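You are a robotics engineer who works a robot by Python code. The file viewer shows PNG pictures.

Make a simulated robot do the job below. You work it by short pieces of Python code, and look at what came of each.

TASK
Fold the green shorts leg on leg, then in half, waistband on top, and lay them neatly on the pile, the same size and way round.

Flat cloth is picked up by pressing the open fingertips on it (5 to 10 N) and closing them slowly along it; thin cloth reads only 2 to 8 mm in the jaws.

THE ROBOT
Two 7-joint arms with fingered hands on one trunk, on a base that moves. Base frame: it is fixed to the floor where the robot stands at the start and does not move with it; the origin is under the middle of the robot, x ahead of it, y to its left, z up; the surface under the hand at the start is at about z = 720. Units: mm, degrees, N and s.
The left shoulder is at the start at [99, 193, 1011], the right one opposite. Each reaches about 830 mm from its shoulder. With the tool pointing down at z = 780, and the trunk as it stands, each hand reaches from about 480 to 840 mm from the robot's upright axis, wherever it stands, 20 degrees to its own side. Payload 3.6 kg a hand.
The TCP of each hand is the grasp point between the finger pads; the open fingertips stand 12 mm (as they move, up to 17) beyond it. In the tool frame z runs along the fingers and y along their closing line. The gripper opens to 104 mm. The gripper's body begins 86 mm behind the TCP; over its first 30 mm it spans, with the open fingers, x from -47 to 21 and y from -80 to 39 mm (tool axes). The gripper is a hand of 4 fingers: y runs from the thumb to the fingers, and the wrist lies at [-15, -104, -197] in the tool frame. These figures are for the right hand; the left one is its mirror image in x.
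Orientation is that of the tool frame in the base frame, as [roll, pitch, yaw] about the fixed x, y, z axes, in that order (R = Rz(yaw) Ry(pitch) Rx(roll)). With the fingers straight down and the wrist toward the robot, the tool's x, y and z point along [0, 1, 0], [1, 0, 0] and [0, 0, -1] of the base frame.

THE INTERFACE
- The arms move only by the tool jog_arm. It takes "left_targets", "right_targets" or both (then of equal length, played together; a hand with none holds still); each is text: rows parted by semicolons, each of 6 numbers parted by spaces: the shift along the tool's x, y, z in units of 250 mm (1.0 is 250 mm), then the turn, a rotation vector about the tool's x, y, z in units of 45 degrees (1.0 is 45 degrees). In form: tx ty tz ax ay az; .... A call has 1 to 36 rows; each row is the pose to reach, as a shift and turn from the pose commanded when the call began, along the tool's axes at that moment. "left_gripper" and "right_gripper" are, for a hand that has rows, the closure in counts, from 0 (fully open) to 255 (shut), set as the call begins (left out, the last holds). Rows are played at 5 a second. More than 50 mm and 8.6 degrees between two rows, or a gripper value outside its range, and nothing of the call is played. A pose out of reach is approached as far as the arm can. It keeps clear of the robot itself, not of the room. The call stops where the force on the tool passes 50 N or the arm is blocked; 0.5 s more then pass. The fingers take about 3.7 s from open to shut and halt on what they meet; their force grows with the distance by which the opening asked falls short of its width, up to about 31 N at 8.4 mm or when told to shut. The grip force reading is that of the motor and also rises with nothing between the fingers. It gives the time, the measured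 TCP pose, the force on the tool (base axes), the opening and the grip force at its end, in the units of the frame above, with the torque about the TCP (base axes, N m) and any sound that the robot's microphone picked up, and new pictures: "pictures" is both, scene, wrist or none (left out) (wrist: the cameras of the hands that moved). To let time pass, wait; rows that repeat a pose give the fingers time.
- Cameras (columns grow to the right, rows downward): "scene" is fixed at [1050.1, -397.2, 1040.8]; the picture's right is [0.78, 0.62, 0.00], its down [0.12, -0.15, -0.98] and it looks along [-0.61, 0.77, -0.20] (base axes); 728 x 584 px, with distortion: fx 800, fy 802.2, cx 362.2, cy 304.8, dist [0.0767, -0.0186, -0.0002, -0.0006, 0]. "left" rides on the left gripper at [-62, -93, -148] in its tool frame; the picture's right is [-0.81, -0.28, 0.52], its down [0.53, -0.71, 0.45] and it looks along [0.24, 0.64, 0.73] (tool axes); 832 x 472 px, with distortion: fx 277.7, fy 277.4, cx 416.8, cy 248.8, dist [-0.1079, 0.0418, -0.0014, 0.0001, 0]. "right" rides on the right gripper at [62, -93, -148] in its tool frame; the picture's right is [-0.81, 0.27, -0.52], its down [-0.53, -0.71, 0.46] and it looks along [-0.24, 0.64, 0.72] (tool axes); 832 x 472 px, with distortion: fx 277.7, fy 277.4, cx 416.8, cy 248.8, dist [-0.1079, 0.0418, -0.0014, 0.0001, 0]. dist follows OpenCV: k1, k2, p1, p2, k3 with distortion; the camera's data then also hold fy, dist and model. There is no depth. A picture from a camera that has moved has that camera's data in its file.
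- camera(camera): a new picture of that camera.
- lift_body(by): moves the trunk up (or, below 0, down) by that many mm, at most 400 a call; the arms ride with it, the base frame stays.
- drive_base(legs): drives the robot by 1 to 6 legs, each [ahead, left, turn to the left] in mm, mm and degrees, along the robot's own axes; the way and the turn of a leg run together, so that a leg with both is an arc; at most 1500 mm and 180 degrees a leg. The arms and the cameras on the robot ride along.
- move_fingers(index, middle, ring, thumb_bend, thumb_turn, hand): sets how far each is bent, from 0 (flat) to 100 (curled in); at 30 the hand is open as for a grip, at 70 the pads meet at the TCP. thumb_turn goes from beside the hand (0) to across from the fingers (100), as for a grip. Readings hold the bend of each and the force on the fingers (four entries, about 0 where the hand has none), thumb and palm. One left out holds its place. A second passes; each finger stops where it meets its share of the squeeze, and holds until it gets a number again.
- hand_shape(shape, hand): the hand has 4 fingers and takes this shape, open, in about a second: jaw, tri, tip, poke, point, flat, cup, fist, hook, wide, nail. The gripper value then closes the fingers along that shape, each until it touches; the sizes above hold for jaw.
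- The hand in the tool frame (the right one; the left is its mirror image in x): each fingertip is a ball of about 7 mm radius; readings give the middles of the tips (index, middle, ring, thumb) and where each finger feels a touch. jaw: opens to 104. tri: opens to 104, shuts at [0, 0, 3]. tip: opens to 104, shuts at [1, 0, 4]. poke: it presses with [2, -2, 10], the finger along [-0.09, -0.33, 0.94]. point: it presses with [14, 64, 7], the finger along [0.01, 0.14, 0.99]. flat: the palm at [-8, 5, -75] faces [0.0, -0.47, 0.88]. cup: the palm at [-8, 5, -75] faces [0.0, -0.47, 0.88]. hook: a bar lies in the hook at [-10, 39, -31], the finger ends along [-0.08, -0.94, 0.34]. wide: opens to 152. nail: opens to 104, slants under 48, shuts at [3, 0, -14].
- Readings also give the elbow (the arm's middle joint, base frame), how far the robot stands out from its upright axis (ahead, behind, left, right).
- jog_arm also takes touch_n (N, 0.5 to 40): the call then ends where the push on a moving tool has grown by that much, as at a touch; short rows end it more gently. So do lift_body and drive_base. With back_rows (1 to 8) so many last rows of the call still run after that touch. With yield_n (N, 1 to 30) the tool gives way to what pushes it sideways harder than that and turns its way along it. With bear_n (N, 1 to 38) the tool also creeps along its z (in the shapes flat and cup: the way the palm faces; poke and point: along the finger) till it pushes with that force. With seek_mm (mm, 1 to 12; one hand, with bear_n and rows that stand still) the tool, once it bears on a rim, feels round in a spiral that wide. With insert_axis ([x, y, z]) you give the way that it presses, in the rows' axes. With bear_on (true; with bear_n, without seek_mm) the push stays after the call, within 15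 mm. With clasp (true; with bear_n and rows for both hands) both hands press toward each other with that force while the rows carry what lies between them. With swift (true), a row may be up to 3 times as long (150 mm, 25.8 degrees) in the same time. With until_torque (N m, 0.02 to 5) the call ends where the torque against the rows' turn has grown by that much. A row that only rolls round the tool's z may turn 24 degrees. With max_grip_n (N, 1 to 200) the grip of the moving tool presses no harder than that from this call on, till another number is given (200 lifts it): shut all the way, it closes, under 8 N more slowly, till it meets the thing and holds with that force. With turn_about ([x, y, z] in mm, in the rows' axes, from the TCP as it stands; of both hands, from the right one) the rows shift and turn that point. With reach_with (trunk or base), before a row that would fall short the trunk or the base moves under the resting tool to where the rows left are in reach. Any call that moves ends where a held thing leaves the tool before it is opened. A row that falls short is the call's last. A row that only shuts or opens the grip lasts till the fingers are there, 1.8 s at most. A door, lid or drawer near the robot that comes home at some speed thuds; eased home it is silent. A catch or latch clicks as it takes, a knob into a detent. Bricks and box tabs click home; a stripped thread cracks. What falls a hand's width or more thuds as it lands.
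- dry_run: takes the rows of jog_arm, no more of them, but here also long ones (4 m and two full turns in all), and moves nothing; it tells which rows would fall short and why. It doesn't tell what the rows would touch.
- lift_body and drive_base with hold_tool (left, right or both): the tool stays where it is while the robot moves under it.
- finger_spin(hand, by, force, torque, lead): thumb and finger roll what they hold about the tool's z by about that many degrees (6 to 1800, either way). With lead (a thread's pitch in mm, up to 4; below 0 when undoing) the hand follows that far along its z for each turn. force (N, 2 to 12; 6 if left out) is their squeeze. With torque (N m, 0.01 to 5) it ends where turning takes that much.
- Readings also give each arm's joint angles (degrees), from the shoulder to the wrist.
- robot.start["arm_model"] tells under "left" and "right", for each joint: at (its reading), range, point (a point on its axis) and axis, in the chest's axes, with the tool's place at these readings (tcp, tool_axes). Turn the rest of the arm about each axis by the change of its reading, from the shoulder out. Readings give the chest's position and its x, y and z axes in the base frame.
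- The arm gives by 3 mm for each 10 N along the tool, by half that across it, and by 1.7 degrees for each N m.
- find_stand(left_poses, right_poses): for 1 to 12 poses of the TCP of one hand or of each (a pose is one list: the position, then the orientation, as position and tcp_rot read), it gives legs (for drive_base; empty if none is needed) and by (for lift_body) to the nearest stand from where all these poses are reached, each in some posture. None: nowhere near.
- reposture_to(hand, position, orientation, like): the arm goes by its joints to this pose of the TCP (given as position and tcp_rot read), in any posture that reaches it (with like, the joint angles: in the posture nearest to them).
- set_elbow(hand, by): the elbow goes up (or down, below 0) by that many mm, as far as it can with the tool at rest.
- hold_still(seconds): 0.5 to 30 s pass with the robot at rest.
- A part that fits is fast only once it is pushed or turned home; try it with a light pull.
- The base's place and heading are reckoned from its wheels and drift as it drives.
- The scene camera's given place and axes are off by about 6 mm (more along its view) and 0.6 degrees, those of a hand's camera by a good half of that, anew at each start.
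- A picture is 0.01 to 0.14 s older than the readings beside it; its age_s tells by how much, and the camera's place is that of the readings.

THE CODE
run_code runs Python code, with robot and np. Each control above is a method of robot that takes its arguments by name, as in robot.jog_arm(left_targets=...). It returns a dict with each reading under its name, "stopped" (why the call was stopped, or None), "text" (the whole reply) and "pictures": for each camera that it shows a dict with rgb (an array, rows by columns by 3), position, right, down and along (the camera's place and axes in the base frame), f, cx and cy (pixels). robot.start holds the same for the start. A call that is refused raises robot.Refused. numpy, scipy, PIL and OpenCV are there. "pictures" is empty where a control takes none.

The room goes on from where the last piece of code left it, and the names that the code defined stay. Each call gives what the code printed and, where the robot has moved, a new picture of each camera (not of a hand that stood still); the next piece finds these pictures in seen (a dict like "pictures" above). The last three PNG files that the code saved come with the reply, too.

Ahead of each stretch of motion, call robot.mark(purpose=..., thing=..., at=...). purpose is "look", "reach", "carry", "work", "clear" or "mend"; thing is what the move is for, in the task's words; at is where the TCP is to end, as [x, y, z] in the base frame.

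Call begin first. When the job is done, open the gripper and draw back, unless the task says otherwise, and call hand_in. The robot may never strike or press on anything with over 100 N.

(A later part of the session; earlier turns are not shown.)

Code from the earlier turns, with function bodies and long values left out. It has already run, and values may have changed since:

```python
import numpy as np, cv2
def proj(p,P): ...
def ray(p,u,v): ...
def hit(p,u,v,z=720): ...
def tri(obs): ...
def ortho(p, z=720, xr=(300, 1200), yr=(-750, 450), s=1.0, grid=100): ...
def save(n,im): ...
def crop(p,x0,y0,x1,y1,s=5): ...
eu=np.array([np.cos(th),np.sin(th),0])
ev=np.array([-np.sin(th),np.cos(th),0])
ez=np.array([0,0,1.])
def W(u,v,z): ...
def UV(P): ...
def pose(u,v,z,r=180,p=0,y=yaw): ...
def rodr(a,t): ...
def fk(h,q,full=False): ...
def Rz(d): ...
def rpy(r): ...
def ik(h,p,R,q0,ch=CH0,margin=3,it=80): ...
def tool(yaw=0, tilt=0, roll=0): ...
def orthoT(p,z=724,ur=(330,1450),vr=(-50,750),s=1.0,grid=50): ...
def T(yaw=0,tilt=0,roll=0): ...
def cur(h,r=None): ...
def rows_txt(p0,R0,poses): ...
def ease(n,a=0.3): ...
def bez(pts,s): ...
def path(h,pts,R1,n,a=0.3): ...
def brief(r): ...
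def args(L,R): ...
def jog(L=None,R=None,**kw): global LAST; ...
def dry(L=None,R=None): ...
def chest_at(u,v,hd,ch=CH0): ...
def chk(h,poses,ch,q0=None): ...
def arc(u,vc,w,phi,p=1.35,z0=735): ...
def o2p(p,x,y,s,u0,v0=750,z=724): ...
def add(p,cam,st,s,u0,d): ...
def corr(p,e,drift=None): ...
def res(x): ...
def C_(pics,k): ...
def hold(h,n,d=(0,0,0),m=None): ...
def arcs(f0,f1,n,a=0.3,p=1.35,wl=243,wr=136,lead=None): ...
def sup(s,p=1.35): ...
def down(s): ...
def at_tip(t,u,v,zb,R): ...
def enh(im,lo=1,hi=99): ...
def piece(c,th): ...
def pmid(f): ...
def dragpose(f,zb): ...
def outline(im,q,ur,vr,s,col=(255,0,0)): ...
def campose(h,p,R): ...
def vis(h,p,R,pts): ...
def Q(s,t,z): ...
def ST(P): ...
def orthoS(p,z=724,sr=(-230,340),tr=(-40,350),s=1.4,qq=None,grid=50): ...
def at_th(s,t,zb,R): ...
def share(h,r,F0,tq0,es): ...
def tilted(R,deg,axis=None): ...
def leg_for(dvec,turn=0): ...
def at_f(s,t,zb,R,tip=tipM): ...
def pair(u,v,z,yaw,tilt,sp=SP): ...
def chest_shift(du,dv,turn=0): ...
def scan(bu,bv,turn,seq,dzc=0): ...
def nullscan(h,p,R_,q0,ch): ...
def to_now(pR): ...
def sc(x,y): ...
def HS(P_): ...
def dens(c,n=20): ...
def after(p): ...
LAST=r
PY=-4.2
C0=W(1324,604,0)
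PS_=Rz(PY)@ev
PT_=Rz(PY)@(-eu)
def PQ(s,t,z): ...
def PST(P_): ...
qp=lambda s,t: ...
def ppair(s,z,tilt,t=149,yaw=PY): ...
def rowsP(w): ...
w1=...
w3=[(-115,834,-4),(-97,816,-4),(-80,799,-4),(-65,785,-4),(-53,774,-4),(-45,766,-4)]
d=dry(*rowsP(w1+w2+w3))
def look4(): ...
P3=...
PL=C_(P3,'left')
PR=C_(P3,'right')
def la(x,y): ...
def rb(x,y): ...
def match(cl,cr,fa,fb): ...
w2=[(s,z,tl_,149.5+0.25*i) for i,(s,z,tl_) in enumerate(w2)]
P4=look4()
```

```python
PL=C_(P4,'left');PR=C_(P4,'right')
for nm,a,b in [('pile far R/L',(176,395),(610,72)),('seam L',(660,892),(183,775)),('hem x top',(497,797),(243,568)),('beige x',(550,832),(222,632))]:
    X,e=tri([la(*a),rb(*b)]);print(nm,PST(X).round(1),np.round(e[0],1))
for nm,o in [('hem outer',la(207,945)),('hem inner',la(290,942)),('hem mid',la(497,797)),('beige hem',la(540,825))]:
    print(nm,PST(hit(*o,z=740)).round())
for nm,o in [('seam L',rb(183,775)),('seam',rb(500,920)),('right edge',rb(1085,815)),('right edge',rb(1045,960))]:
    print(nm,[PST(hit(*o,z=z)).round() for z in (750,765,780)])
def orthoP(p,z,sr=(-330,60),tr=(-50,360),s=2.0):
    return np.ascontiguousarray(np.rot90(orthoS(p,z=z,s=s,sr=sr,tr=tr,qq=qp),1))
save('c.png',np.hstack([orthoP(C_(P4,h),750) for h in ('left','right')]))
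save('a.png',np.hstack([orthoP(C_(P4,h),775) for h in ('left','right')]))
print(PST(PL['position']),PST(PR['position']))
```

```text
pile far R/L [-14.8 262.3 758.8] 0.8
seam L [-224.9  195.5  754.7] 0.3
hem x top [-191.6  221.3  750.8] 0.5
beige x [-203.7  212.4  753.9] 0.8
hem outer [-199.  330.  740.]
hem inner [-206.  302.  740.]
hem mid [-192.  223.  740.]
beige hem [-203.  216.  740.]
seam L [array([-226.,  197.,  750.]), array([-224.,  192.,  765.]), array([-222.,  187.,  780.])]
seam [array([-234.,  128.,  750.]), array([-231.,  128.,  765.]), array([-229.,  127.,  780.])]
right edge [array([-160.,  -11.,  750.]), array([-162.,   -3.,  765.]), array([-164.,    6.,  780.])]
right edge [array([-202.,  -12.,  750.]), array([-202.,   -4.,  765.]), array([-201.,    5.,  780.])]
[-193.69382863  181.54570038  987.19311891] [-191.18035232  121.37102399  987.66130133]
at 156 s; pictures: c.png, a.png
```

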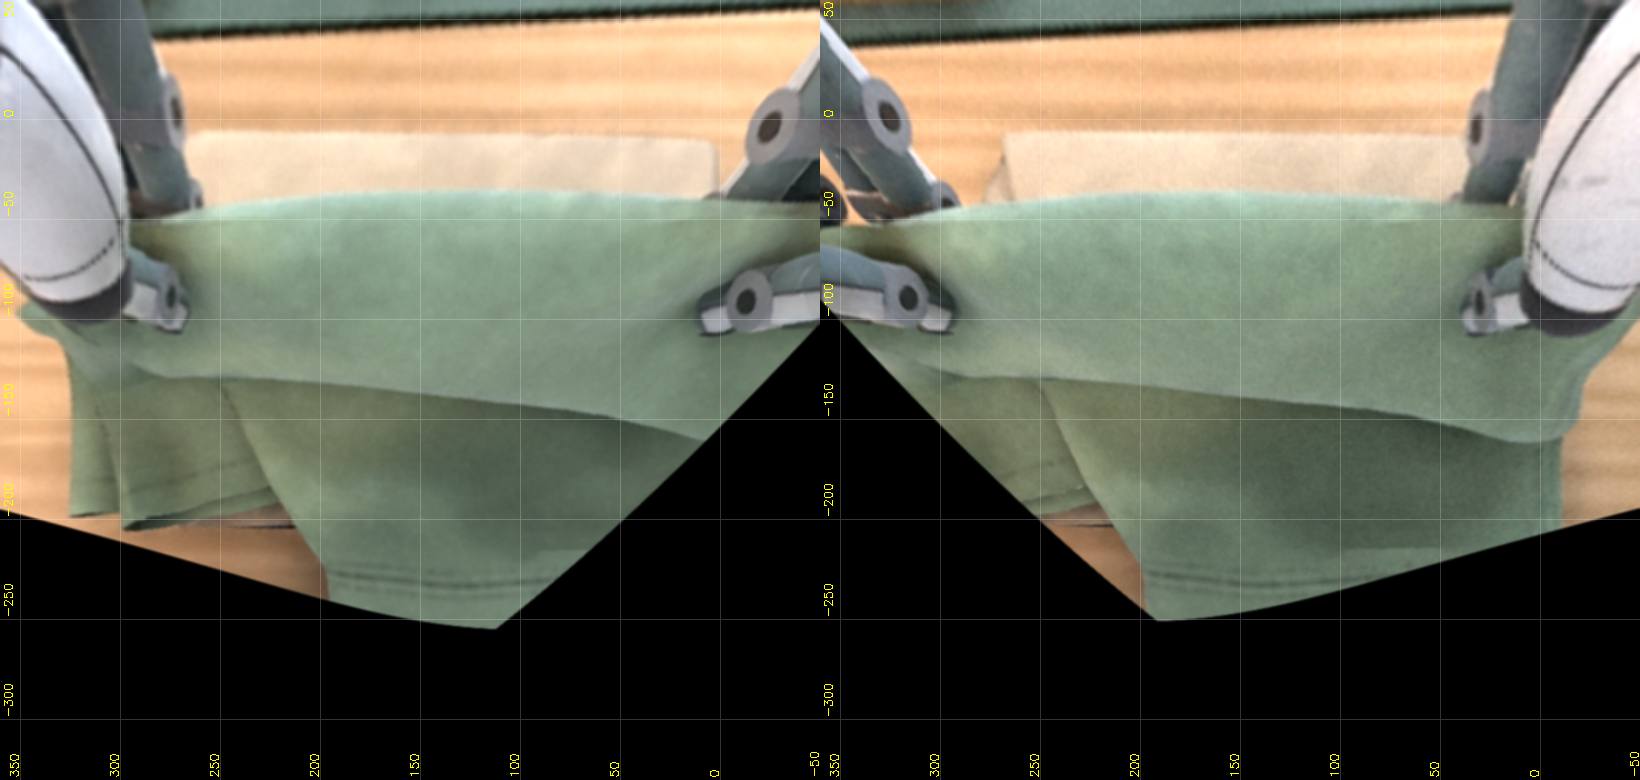

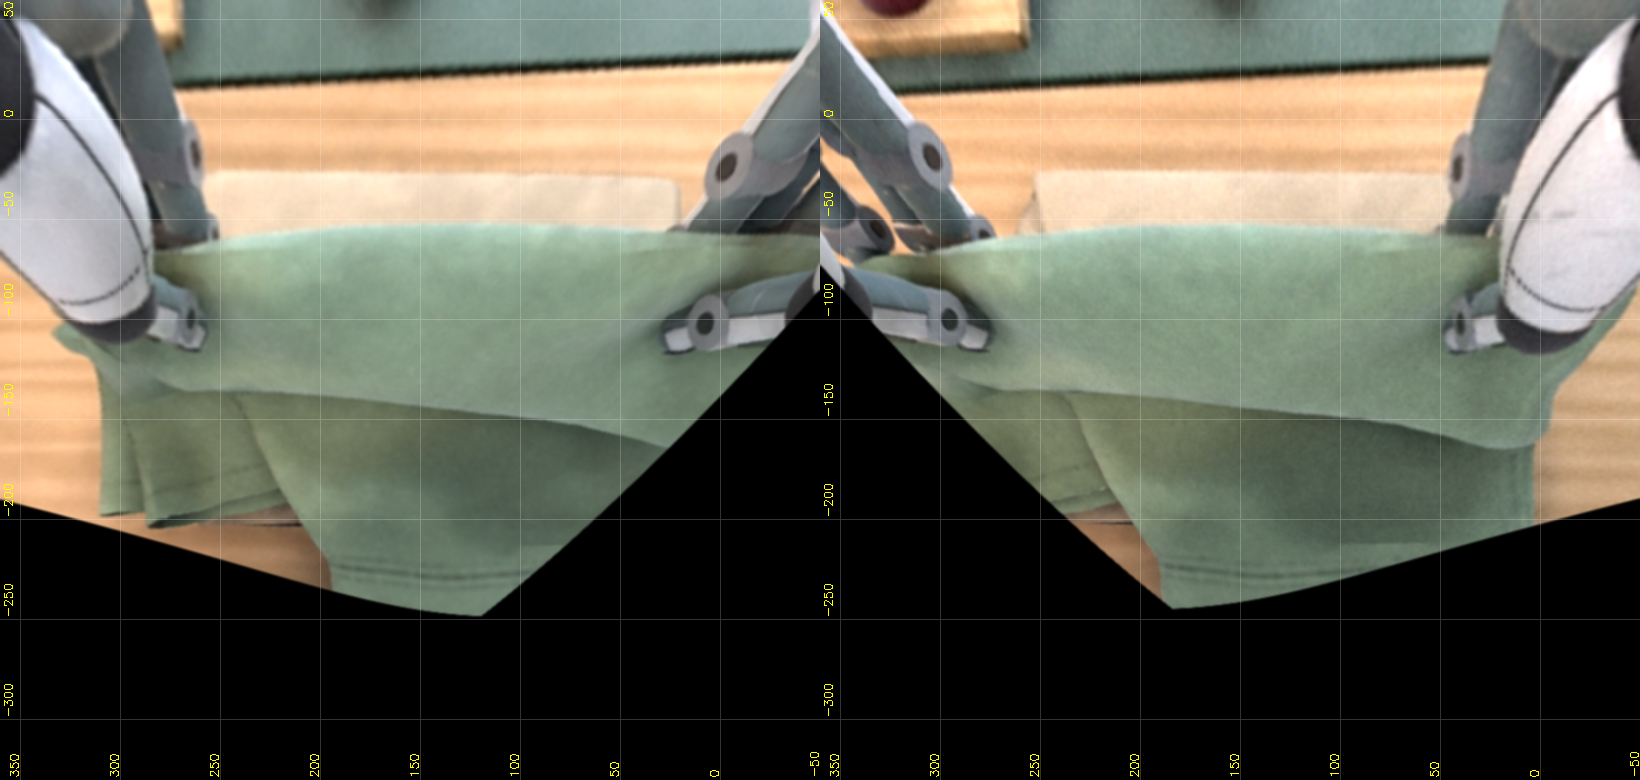

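```python
w3=[(-105,830,-4),(-95,823,-4),(-82,813,-4.5),(-69,801,-5),(-58,790,-5.5),(-50,781,-6),(-46,776,-6)]
w3=[(s,z,tl_,151-0.2*i) for i,(s,z,tl_) in enumerate(w3)]
d=dry(*rowsP(w3))
if 'every row' in d['text']:
    r=jog(*rowsP(w3));P5=look4()
    save('c.png',np.hstack([orthoP(C_(P5,h),755,sr=(-230,60)) for h in ('left','right')]))
```

```text
every row is in reach
left fingertips at the last pose, as now bent (base frame): [[1158.0, 417.0, 770.0], [1142.0, 419.0, 769.0], [1124.0, 420.0, 774.0], [1148.0, 400.0, 774.0]]
right fingertips at the last pose, as now bent (base frame): [[1326.0, 376.0, 770.0], [1346.0, 371.0, 772.0], [1360.0, 367.0, 774.0], [1329.0, 359.0, 775.0]]
t 157.9 stopped None {"left joints allow a turn about the tool's z of": [50.0, -20.0], "right joints allow a turn about the tool's z of": [60.0, 0.0]}
left uvz [1079.1  574.8  779.2] rot [-173.4, 0.1, 167.4] F [0.8, -3.6, 5.6] gap 0.0 grip 30.9 ff [0.0, 0.0, 0.1, 0.0, 0.1, 0.0]
   q [124.9, -3.8, -92.7, 41.4, 65.1, -69.1, 58.1] elbow [ 834.  314. 1003.] tips [[-5.8, 6.7, 4.7], [10.6, 6.7, 6.2], [27.9, 1.2, 1.4], [0.0, -12.1, 2.3]]
right uvz [1263.   561.7  777. ] rot [-174.2, 0.2, 167.5] F [-2.5, -0.2, 2.4] gap 0.0 grip 30.8 ff [0.0, 0.0, 0.0, 0.0, 0.0, 0.0]
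   q [123.2, 32.2, -88.9, 54.1, -101.2, 57.4, -162.6] elbow [1295.  189.  998.] tips [[6.6, 4.4, 4.5], [-14.4, 3.3, 2.7], [-28.3, 2.0, 1.3], [1.5, -12.7, 1.8]]
base uv [ 893.3 -114.4] 70.0 chest [ 908.8  -33.9 1028.2] out [790.0, 290.0, 260.0, 400.0]
at 158 s; pictures: scene, right, left, a.png, b.png, c.png
```

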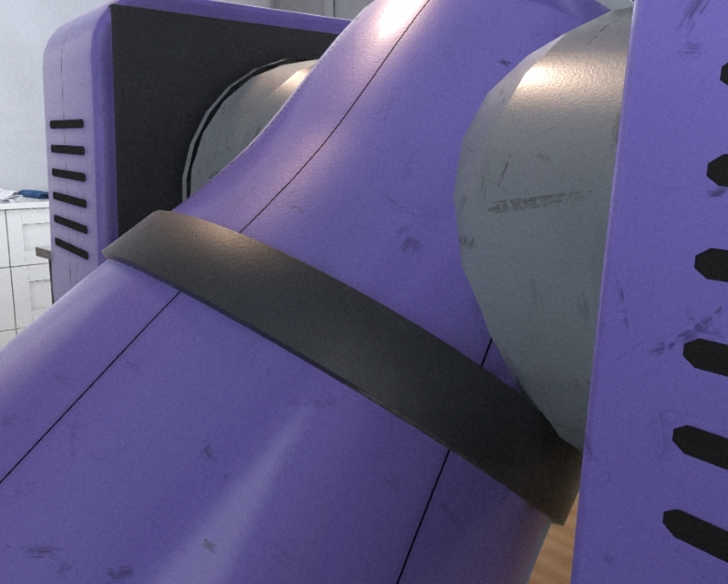

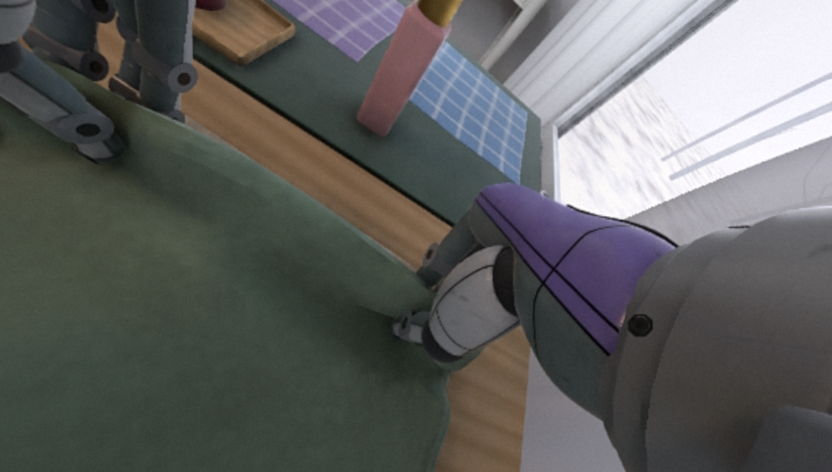

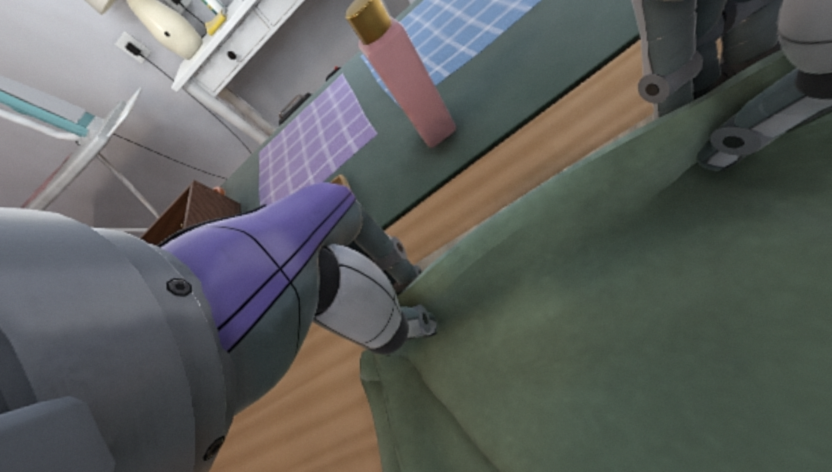

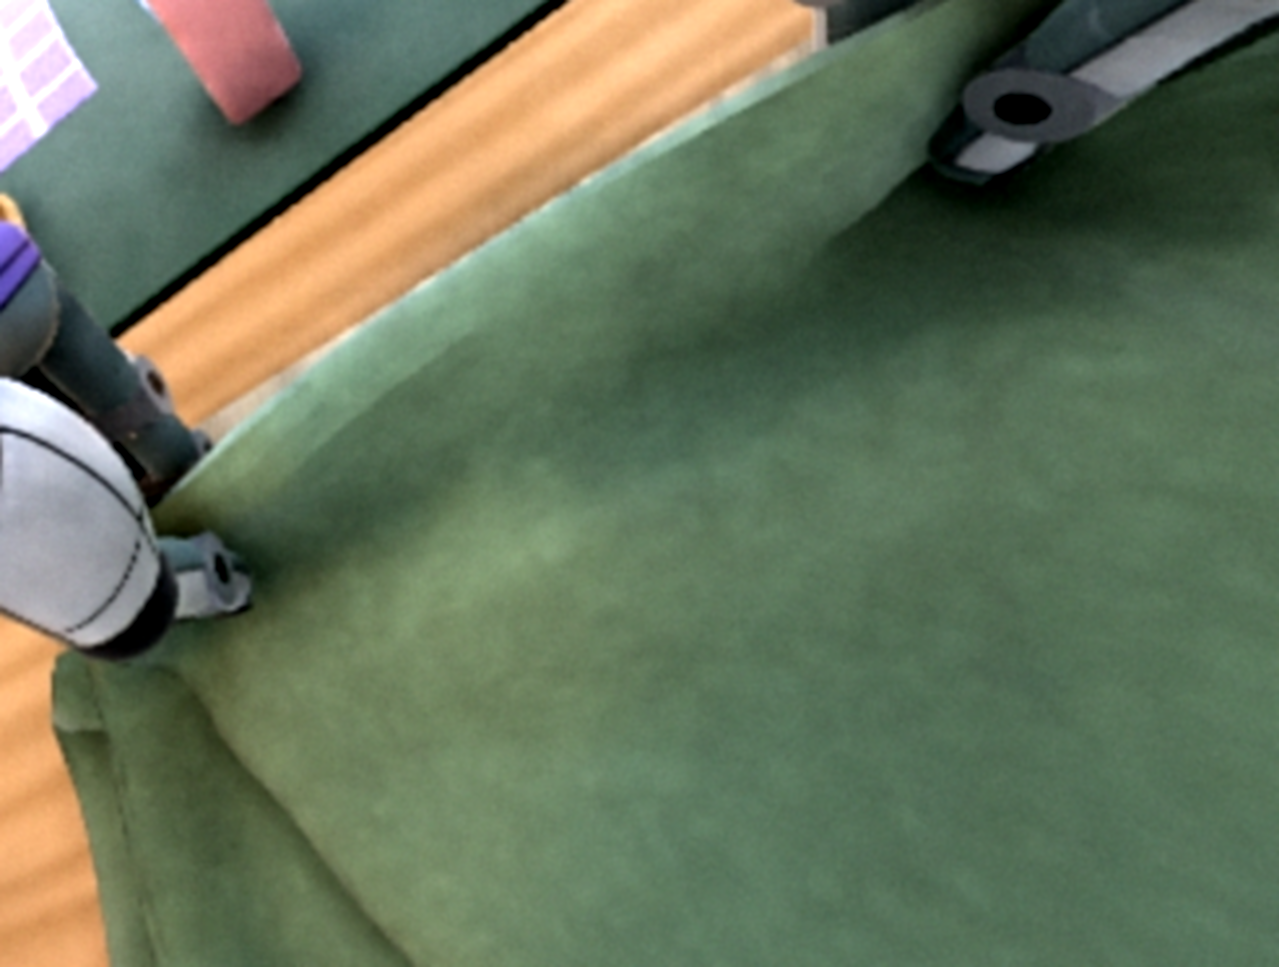

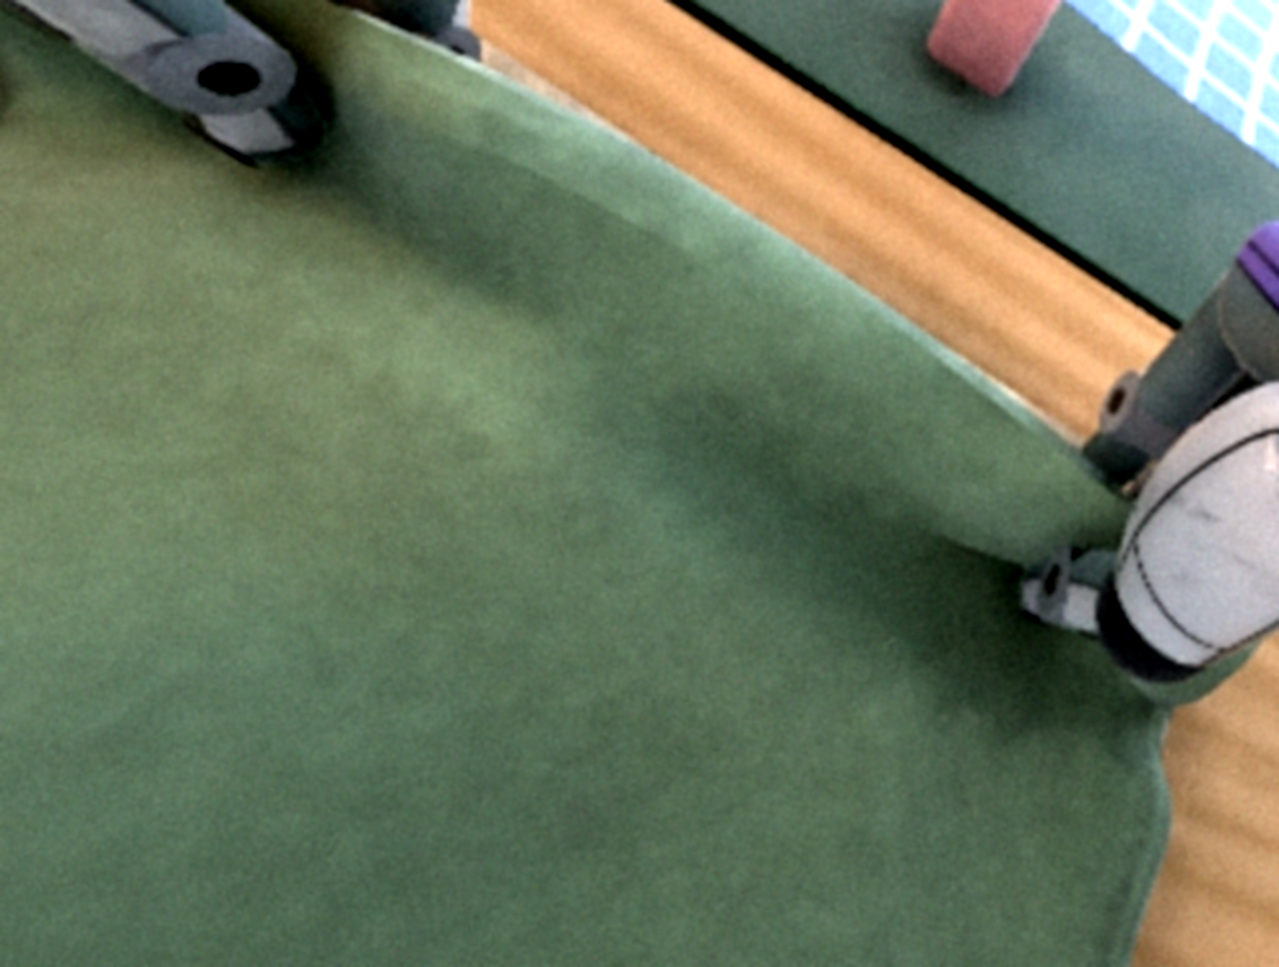

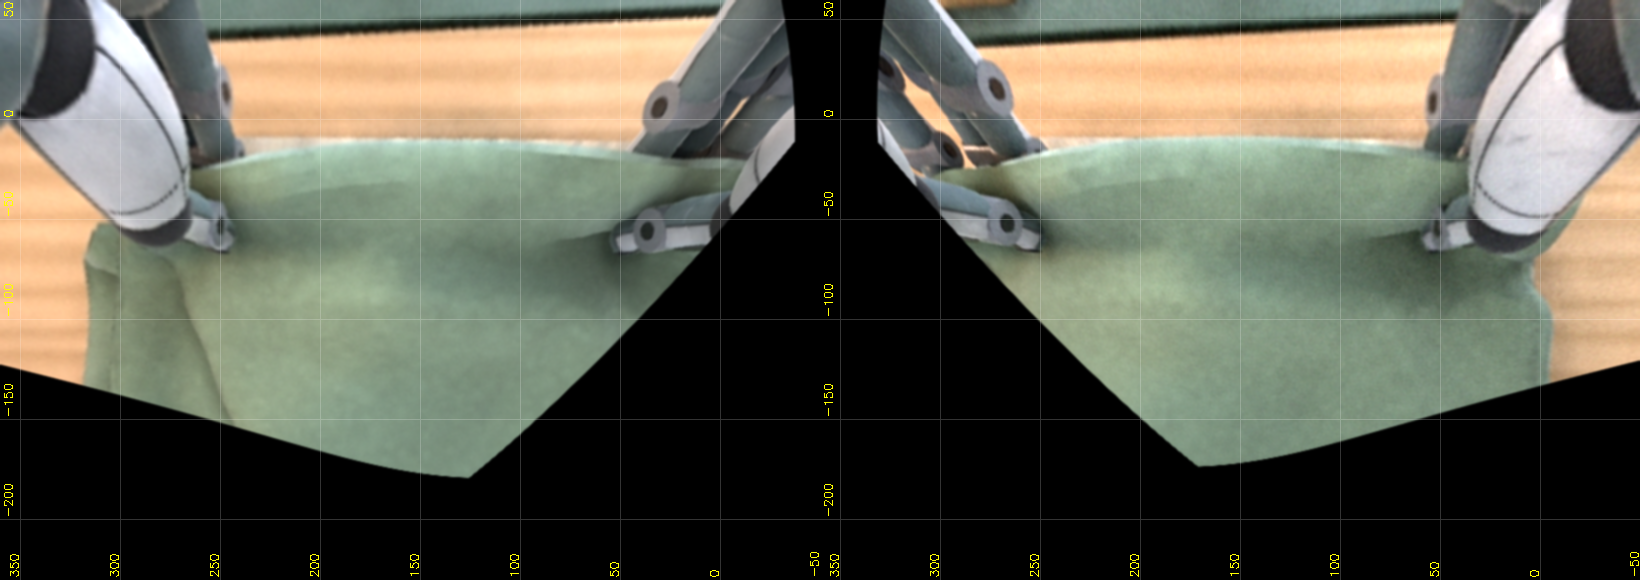

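```python
pl,Rl=cur('left');pr,Rr=cur('right')
ds=[0.5,2,4.5,7,9.5,12,14.5,17,19,20,20,19];dz=[2,4,5,5.5,6,6.5,7,8,11,17,26,34]
Lo=[(pl+PS_*a+ez*b,tilted(Rl,0.25*i)) for i,(a,b) in enumerate(zip(ds,dz))];Ro=[(pr+PS_*a+ez*b,tilted(Rr,0.25*i)) for i,(a,b) in enumerate(zip(ds,dz))]
d=dry(Lo,Ro)
if 'every row' in d['text']:
    robot.mark(purpose='clear',thing='folded green shorts (let go on the pile)',at=[float(x) for x in (Lo[-1][0]+Ro[-1][0])/2])
    r=jog(Lo,Ro,left_gripper=90,right_gripper=90);P6=look4()
    save('c.png',np.hstack([orthoP(C_(P6,h),765,sr=(-230,60)) for h in ('left','right')]))
```

```text
every row is in reach
left fingertips at the last pose, as now bent (base frame): [[1162.0, 436.0, 804.0], [1146.0, 438.0, 803.0], [1128.0, 438.0, 809.0], [1152.0, 419.0, 807.0]]
right fingertips at the last pose, as now bent (base frame): [[1330.0, 395.0, 804.0], [1351.0, 391.0, 806.0], [1364.0, 386.0, 808.0], [1332.0, 378.0, 808.0]]
t 163.3 stopped None {"left joints allow a turn about the tool's z of": [50.0, -10.0], "right joints allow a turn about the tool's z of": [60.0, 0.0]}
left uvz [1079.9  594.3  810. ] rot [-176.7, -0.1, 167.5] F [0.1, -0.1, -0.4] gap 67.5 grip 0.1 ff [0.0, 0.1, 0.0, 0.0, 0.1, 0.0]
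   q [127.2, -5.4, -91.2, 37.4, 63.8, -68.7, 55.4] elbow [ 842.  311. 1016.] tips [[-5.8, 41.0, 4.4], [10.8, 40.8, 4.4], [27.0, 41.1, -0.5], [0.2, -42.0, 3.2]]
right uvz [1264.9  581.4  809.9] rot [-176.9, 0.1, 167.4] F [0.2, -0.5, 0.1] gap 68.9 grip 0.0 ff [0.1, 0.1, 0.1, 0.0, 0.0, 0.1]
   q [125.7, 29.9, -87.4, 49.7, -100.4, 57.7, -165.2] elbow [1285.  198. 1010.] tips [[5.9, 41.0, 4.3], [-10.9, 41.1, 4.0], [-27.5, 40.4, 0.8], [0.7, -41.6, 3.5]]
base uv [ 893.3 -114.4] 70.0 chest [ 909.2  -33.1 1028. ] out [830.0, 290.0, 260.0, 380.0]
at 163 s; pictures: scene, right, left, a.png, b.png, c.png
```

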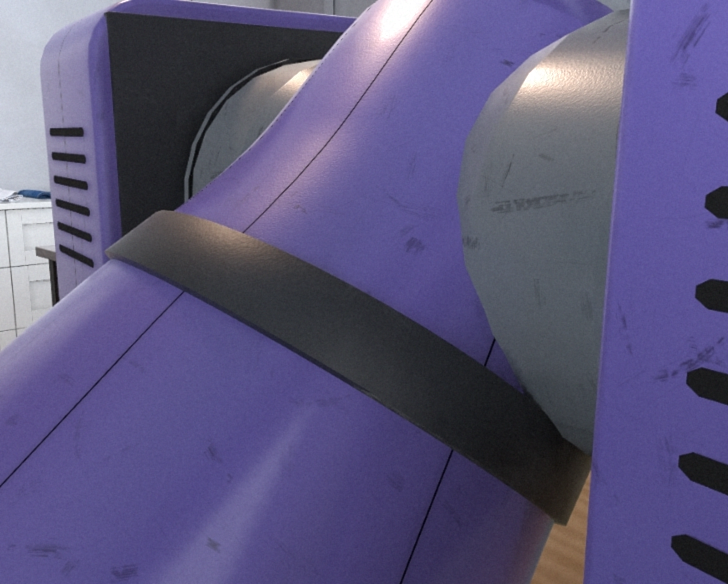

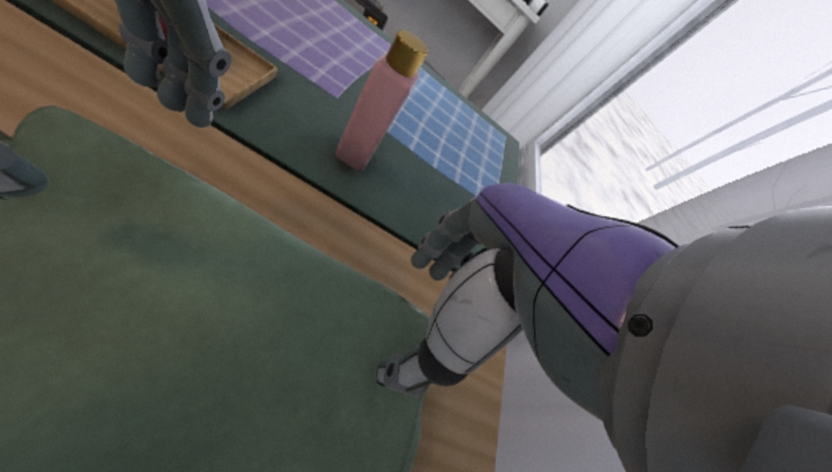

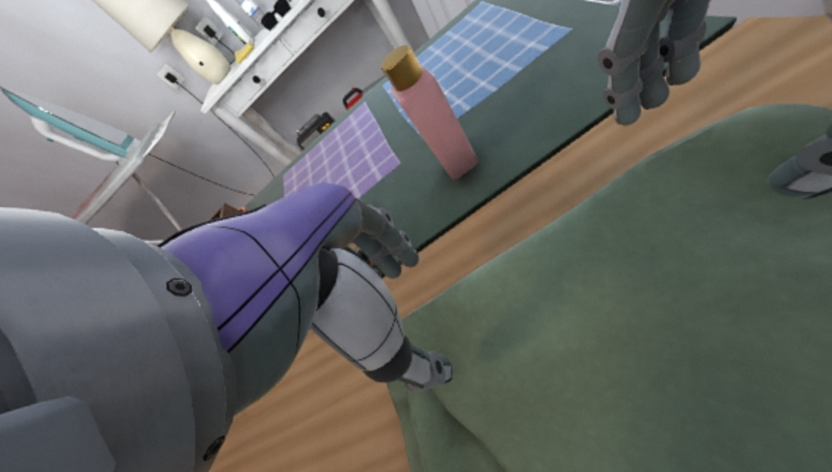

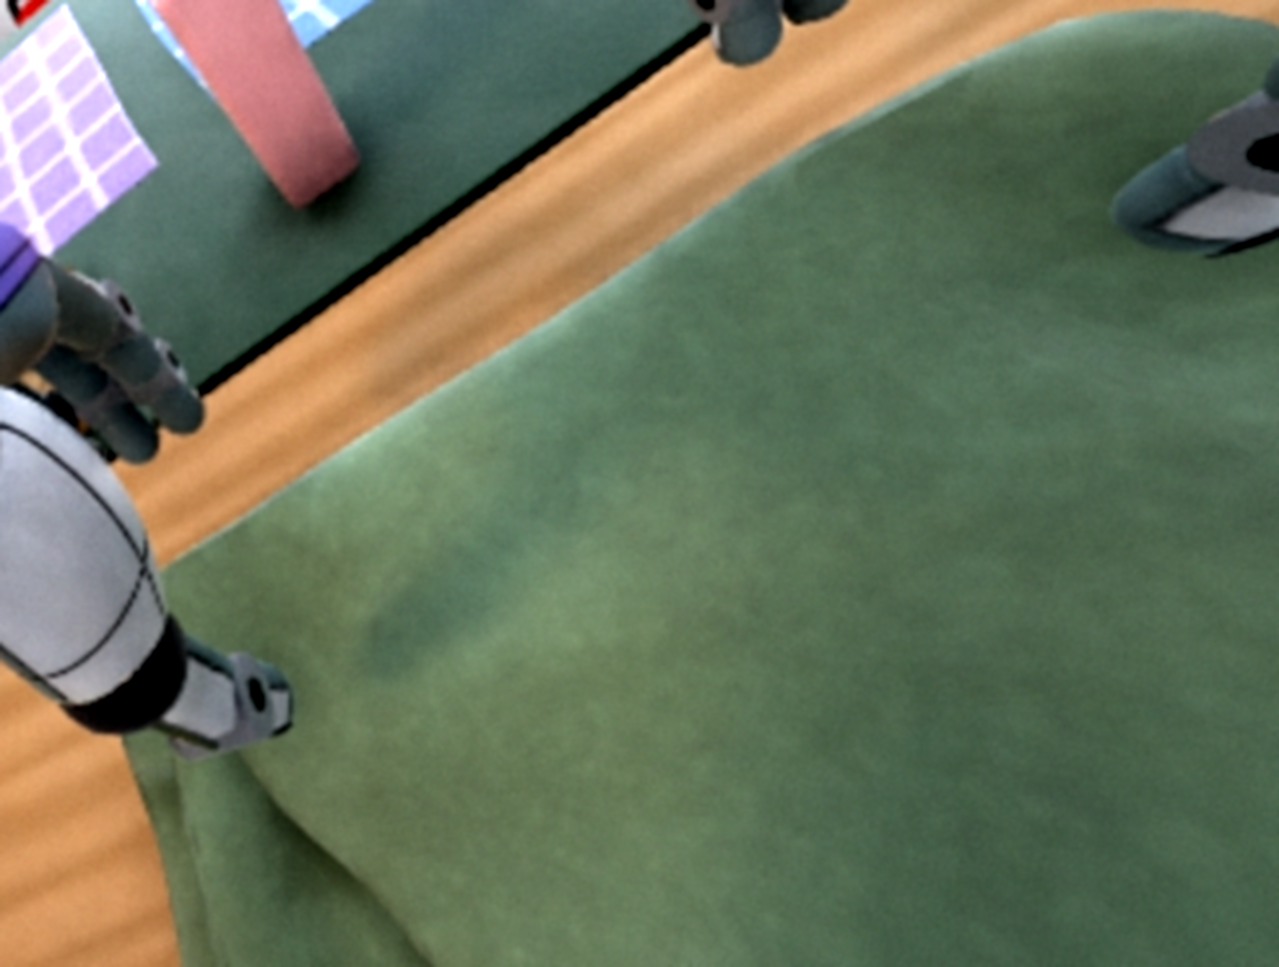

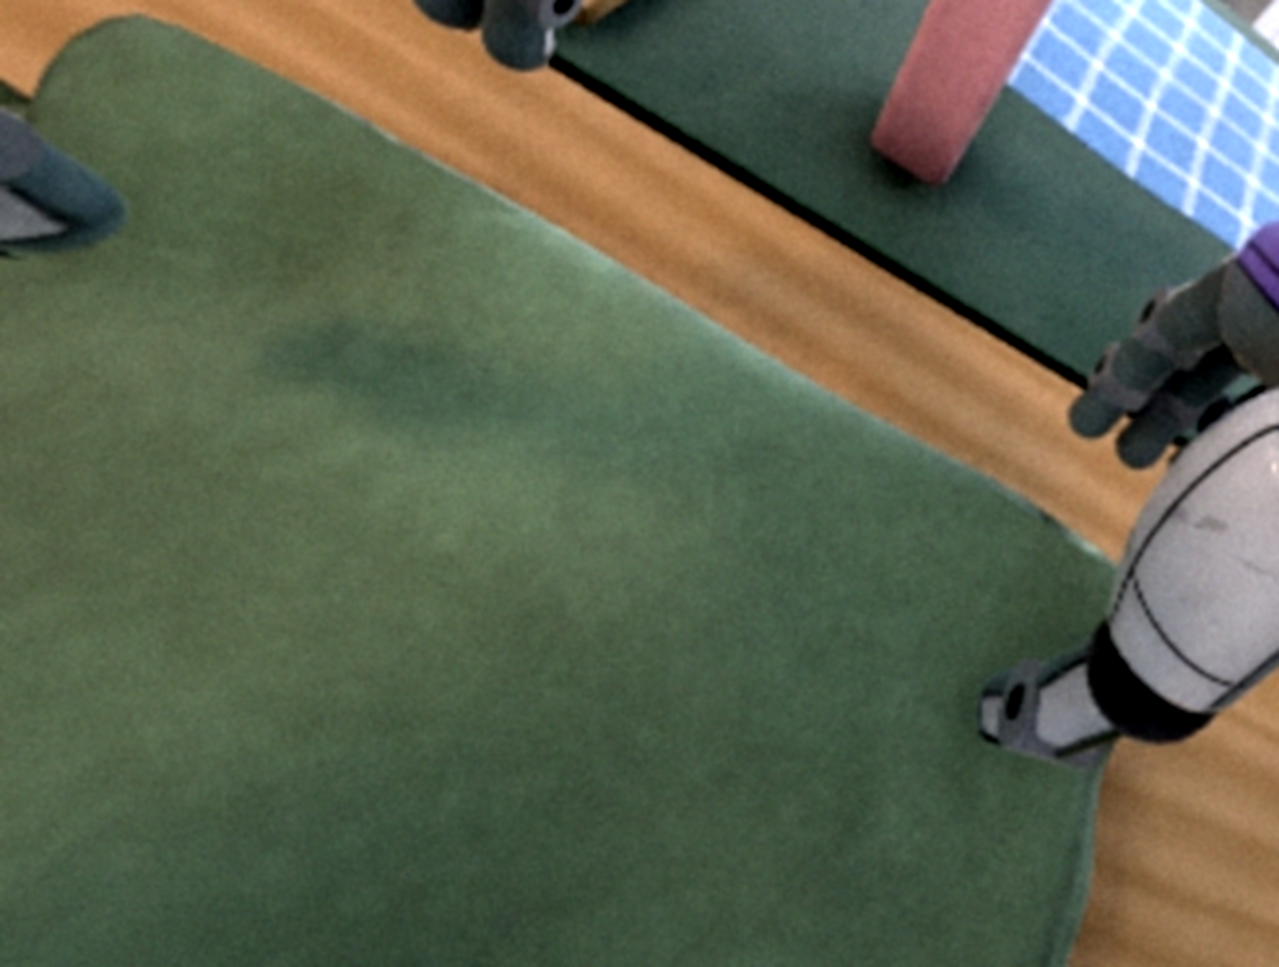

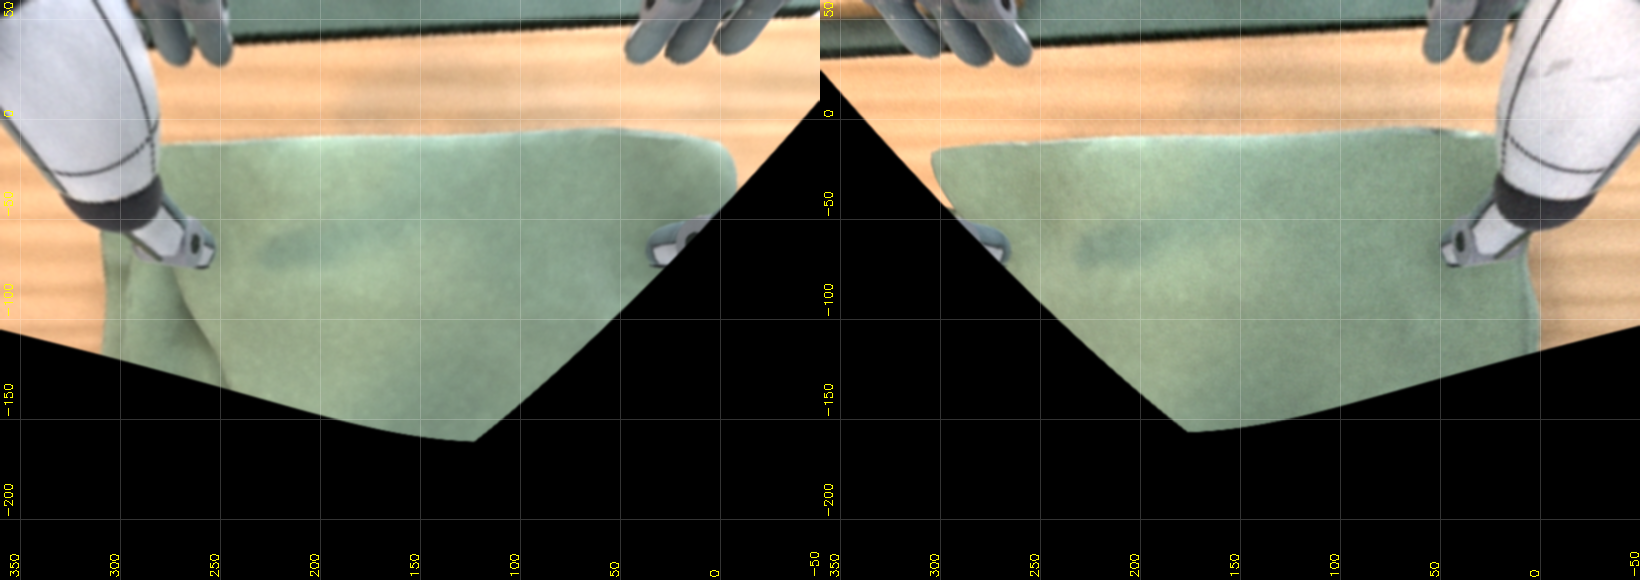

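```python
def pred(h,p,R_,pts):
    c=C_(P6,h);p0,R0=cur(h);M=R_@R0.T
    c=dict(c);c['position']=p+M@(c['position']-p0)
    for k in ('right','down','along'):c[k]=M@c[k]
    print(h,PST(c['position']).round(),[proj(c,x).round().tolist() for x in pts])
pts=[PQ(0,0,760),PQ(0,300,760),PQ(-200,320,745),PQ(-270,195,745),PQ(-270,0,745)]
CHn=(np.array(LAST['chest position']),np.array(LAST['chest axes']).T)
eL=(W(900,400,850),T(-22,0));eR=(W(1235,290,900),T(-8,0))
pred('left',*eL,pts);pred('right',*eR,pts)
Lr=path('left',[cur('left')[0]+50*ez-30*PS_,eL[0]],eL[1],12);Rr_=path('right',[cur('right')[0]+70*ez-30*PS_,eR[0]],eR[1],12)
chk('left',Lr[3::4],CHn);chk('right',Rr_[3::4],CHn);d=dry(Lr,Rr_)
```

```text
left [-342.  377.  998.] [[550.0, 21.0], [415.0, 162.0], [510.0, 247.0], [663.0, 184.0], [900.0, -26.0]]
right [-407.  135. 1047.] [[446.0, 190.0], [293.0, 88.0], [185.0, 154.0], [253.0, 254.0], [404.0, 329.0]]
left [1045.  543.  842.] err 0.0 [131.  12. -91.  72.  63. -76.  67.] [ 751.  332. 1038.]
left [953. 450. 852.] err 0.0 [133.  36. -91. 112.  61. -79.  73.] [ 622.  316. 1045.]
left [900. 400. 850.] err 0.2 [134.  48. -91. 128.  61. -78.  73.] [ 559.  286. 1041.]
right [1259.  518.  859.] err 0.1 [ 131.   44.  -89.   77. -105.   64. -150.] [1343.  143. 1035.]
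right [1244.  372.  892.] err 0.0 [ 137.   68.  -87.  117. -107.   73. -132.] [1401.   30. 1043.]
right [1235.  290.  900.] err 0.0 [ 140.   80.  -85.  134. -105.   78. -127.] [1413.  -36. 1037.]
every row is in reach
left fingertips at the last pose, as now bent (base frame): [[975.0, 296.0, 846.0], [960.0, 305.0, 846.0], [946.0, 313.0, 850.0], [928.0, 228.0, 847.0]]
right fingertips at the last pose, as now bent (base frame): [[1270.0, 147.0, 896.0], [1286.0, 143.0, 896.0], [1302.0, 138.0, 900.0], [1252.0, 66.0, 897.0]]
at 163 s; pictures: scene
```

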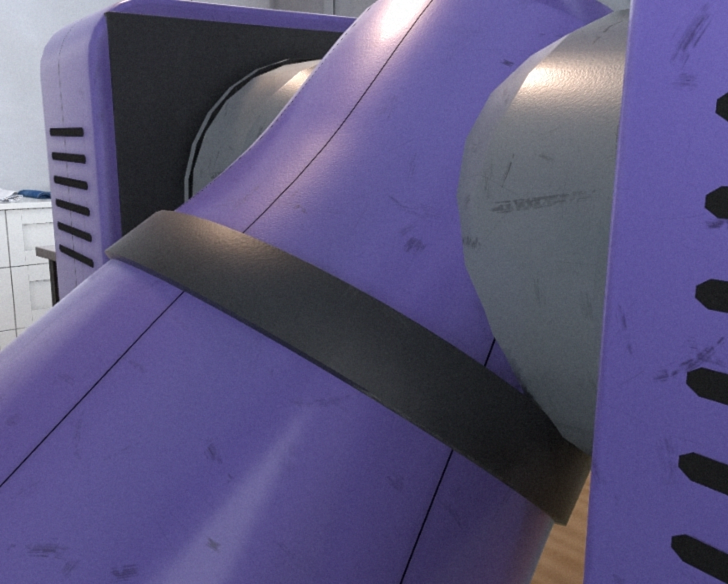

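```python
eL=(W(890,390,840),T(-40,0));eR=(W(1225,295,890),T(-8,0))
pred('left',*eL,pts);pred('right',*eR,pts)
Lr=path('left',[cur('left')[0]+50*ez-30*PS_,eL[0]],eL[1],12);Rr_=path('right',[cur('right')[0]+70*ez-30*PS_,eR[0]],eR[1],12)
d=dry(Lr,Rr_)
if 'every row' in d['text']:
    robot.mark(purpose='clear',thing='folded green shorts on the pile',at=[float(x) for x in (eL[0]+eR[0])/2])
    r=jog(Lr,Rr_,left_gripper=0,right_gripper=0)
    P7={h:robot.camera(camera=h)['pictures'][h] for h in ('left','right')}
    save('a.png',enh(crop(P7['left'],330,30,780,350,3.2),1,99));save('b.png',enh(crop(P7['right'],130,50,480,350,3.8),1,99))
    save('c.png',np.hstack([orthoP(C_(P7,h),752) for h in ('left','right')]))
```

```text
left [-357.  421.  988.] [[457.0, 53.0], [368.0, 186.0], [475.0, 231.0], [584.0, 145.0], [643.0, 19.0]]
right [-403.  145. 1037.] [[453.0, 191.0], [299.0, 87.0], [191.0, 155.0], [260.0, 258.0], [415.0, 334.0]]
every row is in reach
left fingertips at the last pose, as now bent (base frame): [[972.0, 278.0, 836.0], [961.0, 291.0, 836.0], [950.0, 303.0, 840.0], [906.0, 228.0, 837.0]]
right fingertips at the last pose, as now bent (base frame): [[1261.0, 154.0, 886.0], [1277.0, 149.0, 886.0], [1293.0, 144.0, 890.0], [1243.0, 72.0, 887.0]]
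t 166.2 stopped None {"left joints allow a turn about the tool's z of": [210.0, -150.0], "right joints allow a turn about the tool's z of": [310.0, -30.0]}
left uvz [891.  390.  840.4] rot [-179.9, 0.2, 131.8] F [0.3, -0.3, -0.4] gap 101.8 grip 0.1 ff [0.1, 0.1, 0.0, 0.0, 0.0, 0.0]
   q [133.0, 55.3, -92.0, 128.8, 66.6, -64.9, 51.4] elbow [ 528.  265. 1035.] tips [[-6.4, 58.7, 2.8], [11.0, 58.9, 3.6], [27.3, 58.9, -0.2], [0.3, -60.0, 2.1]]
right uvz [1225.3  295.4  890.1] rot [179.9, 0.1, 163.4] F [-0.1, -0.3, 0.4] gap 95.4 grip 0.0 ff [0.0, 0.0, 0.0, 0.1, 0.1, 0.1]
   q [137.5, 77.9, -84.8, 135.2, -108.0, 77.7, -124.1] elbow [1413.  -25. 1035.] tips [[5.7, 58.1, 3.0], [-10.7, 59.1, 4.5], [-27.3, 58.4, 0.6], [-0.4, -59.8, 0.9]]
base uv [ 893.3 -114.3] 70.0 chest [ 909.1  -32.7 1027.4] out [570.0, 290.0, 500.0, 560.0]
at 167 s; pictures: scene, right, left, a.png, b.png, c.png
```

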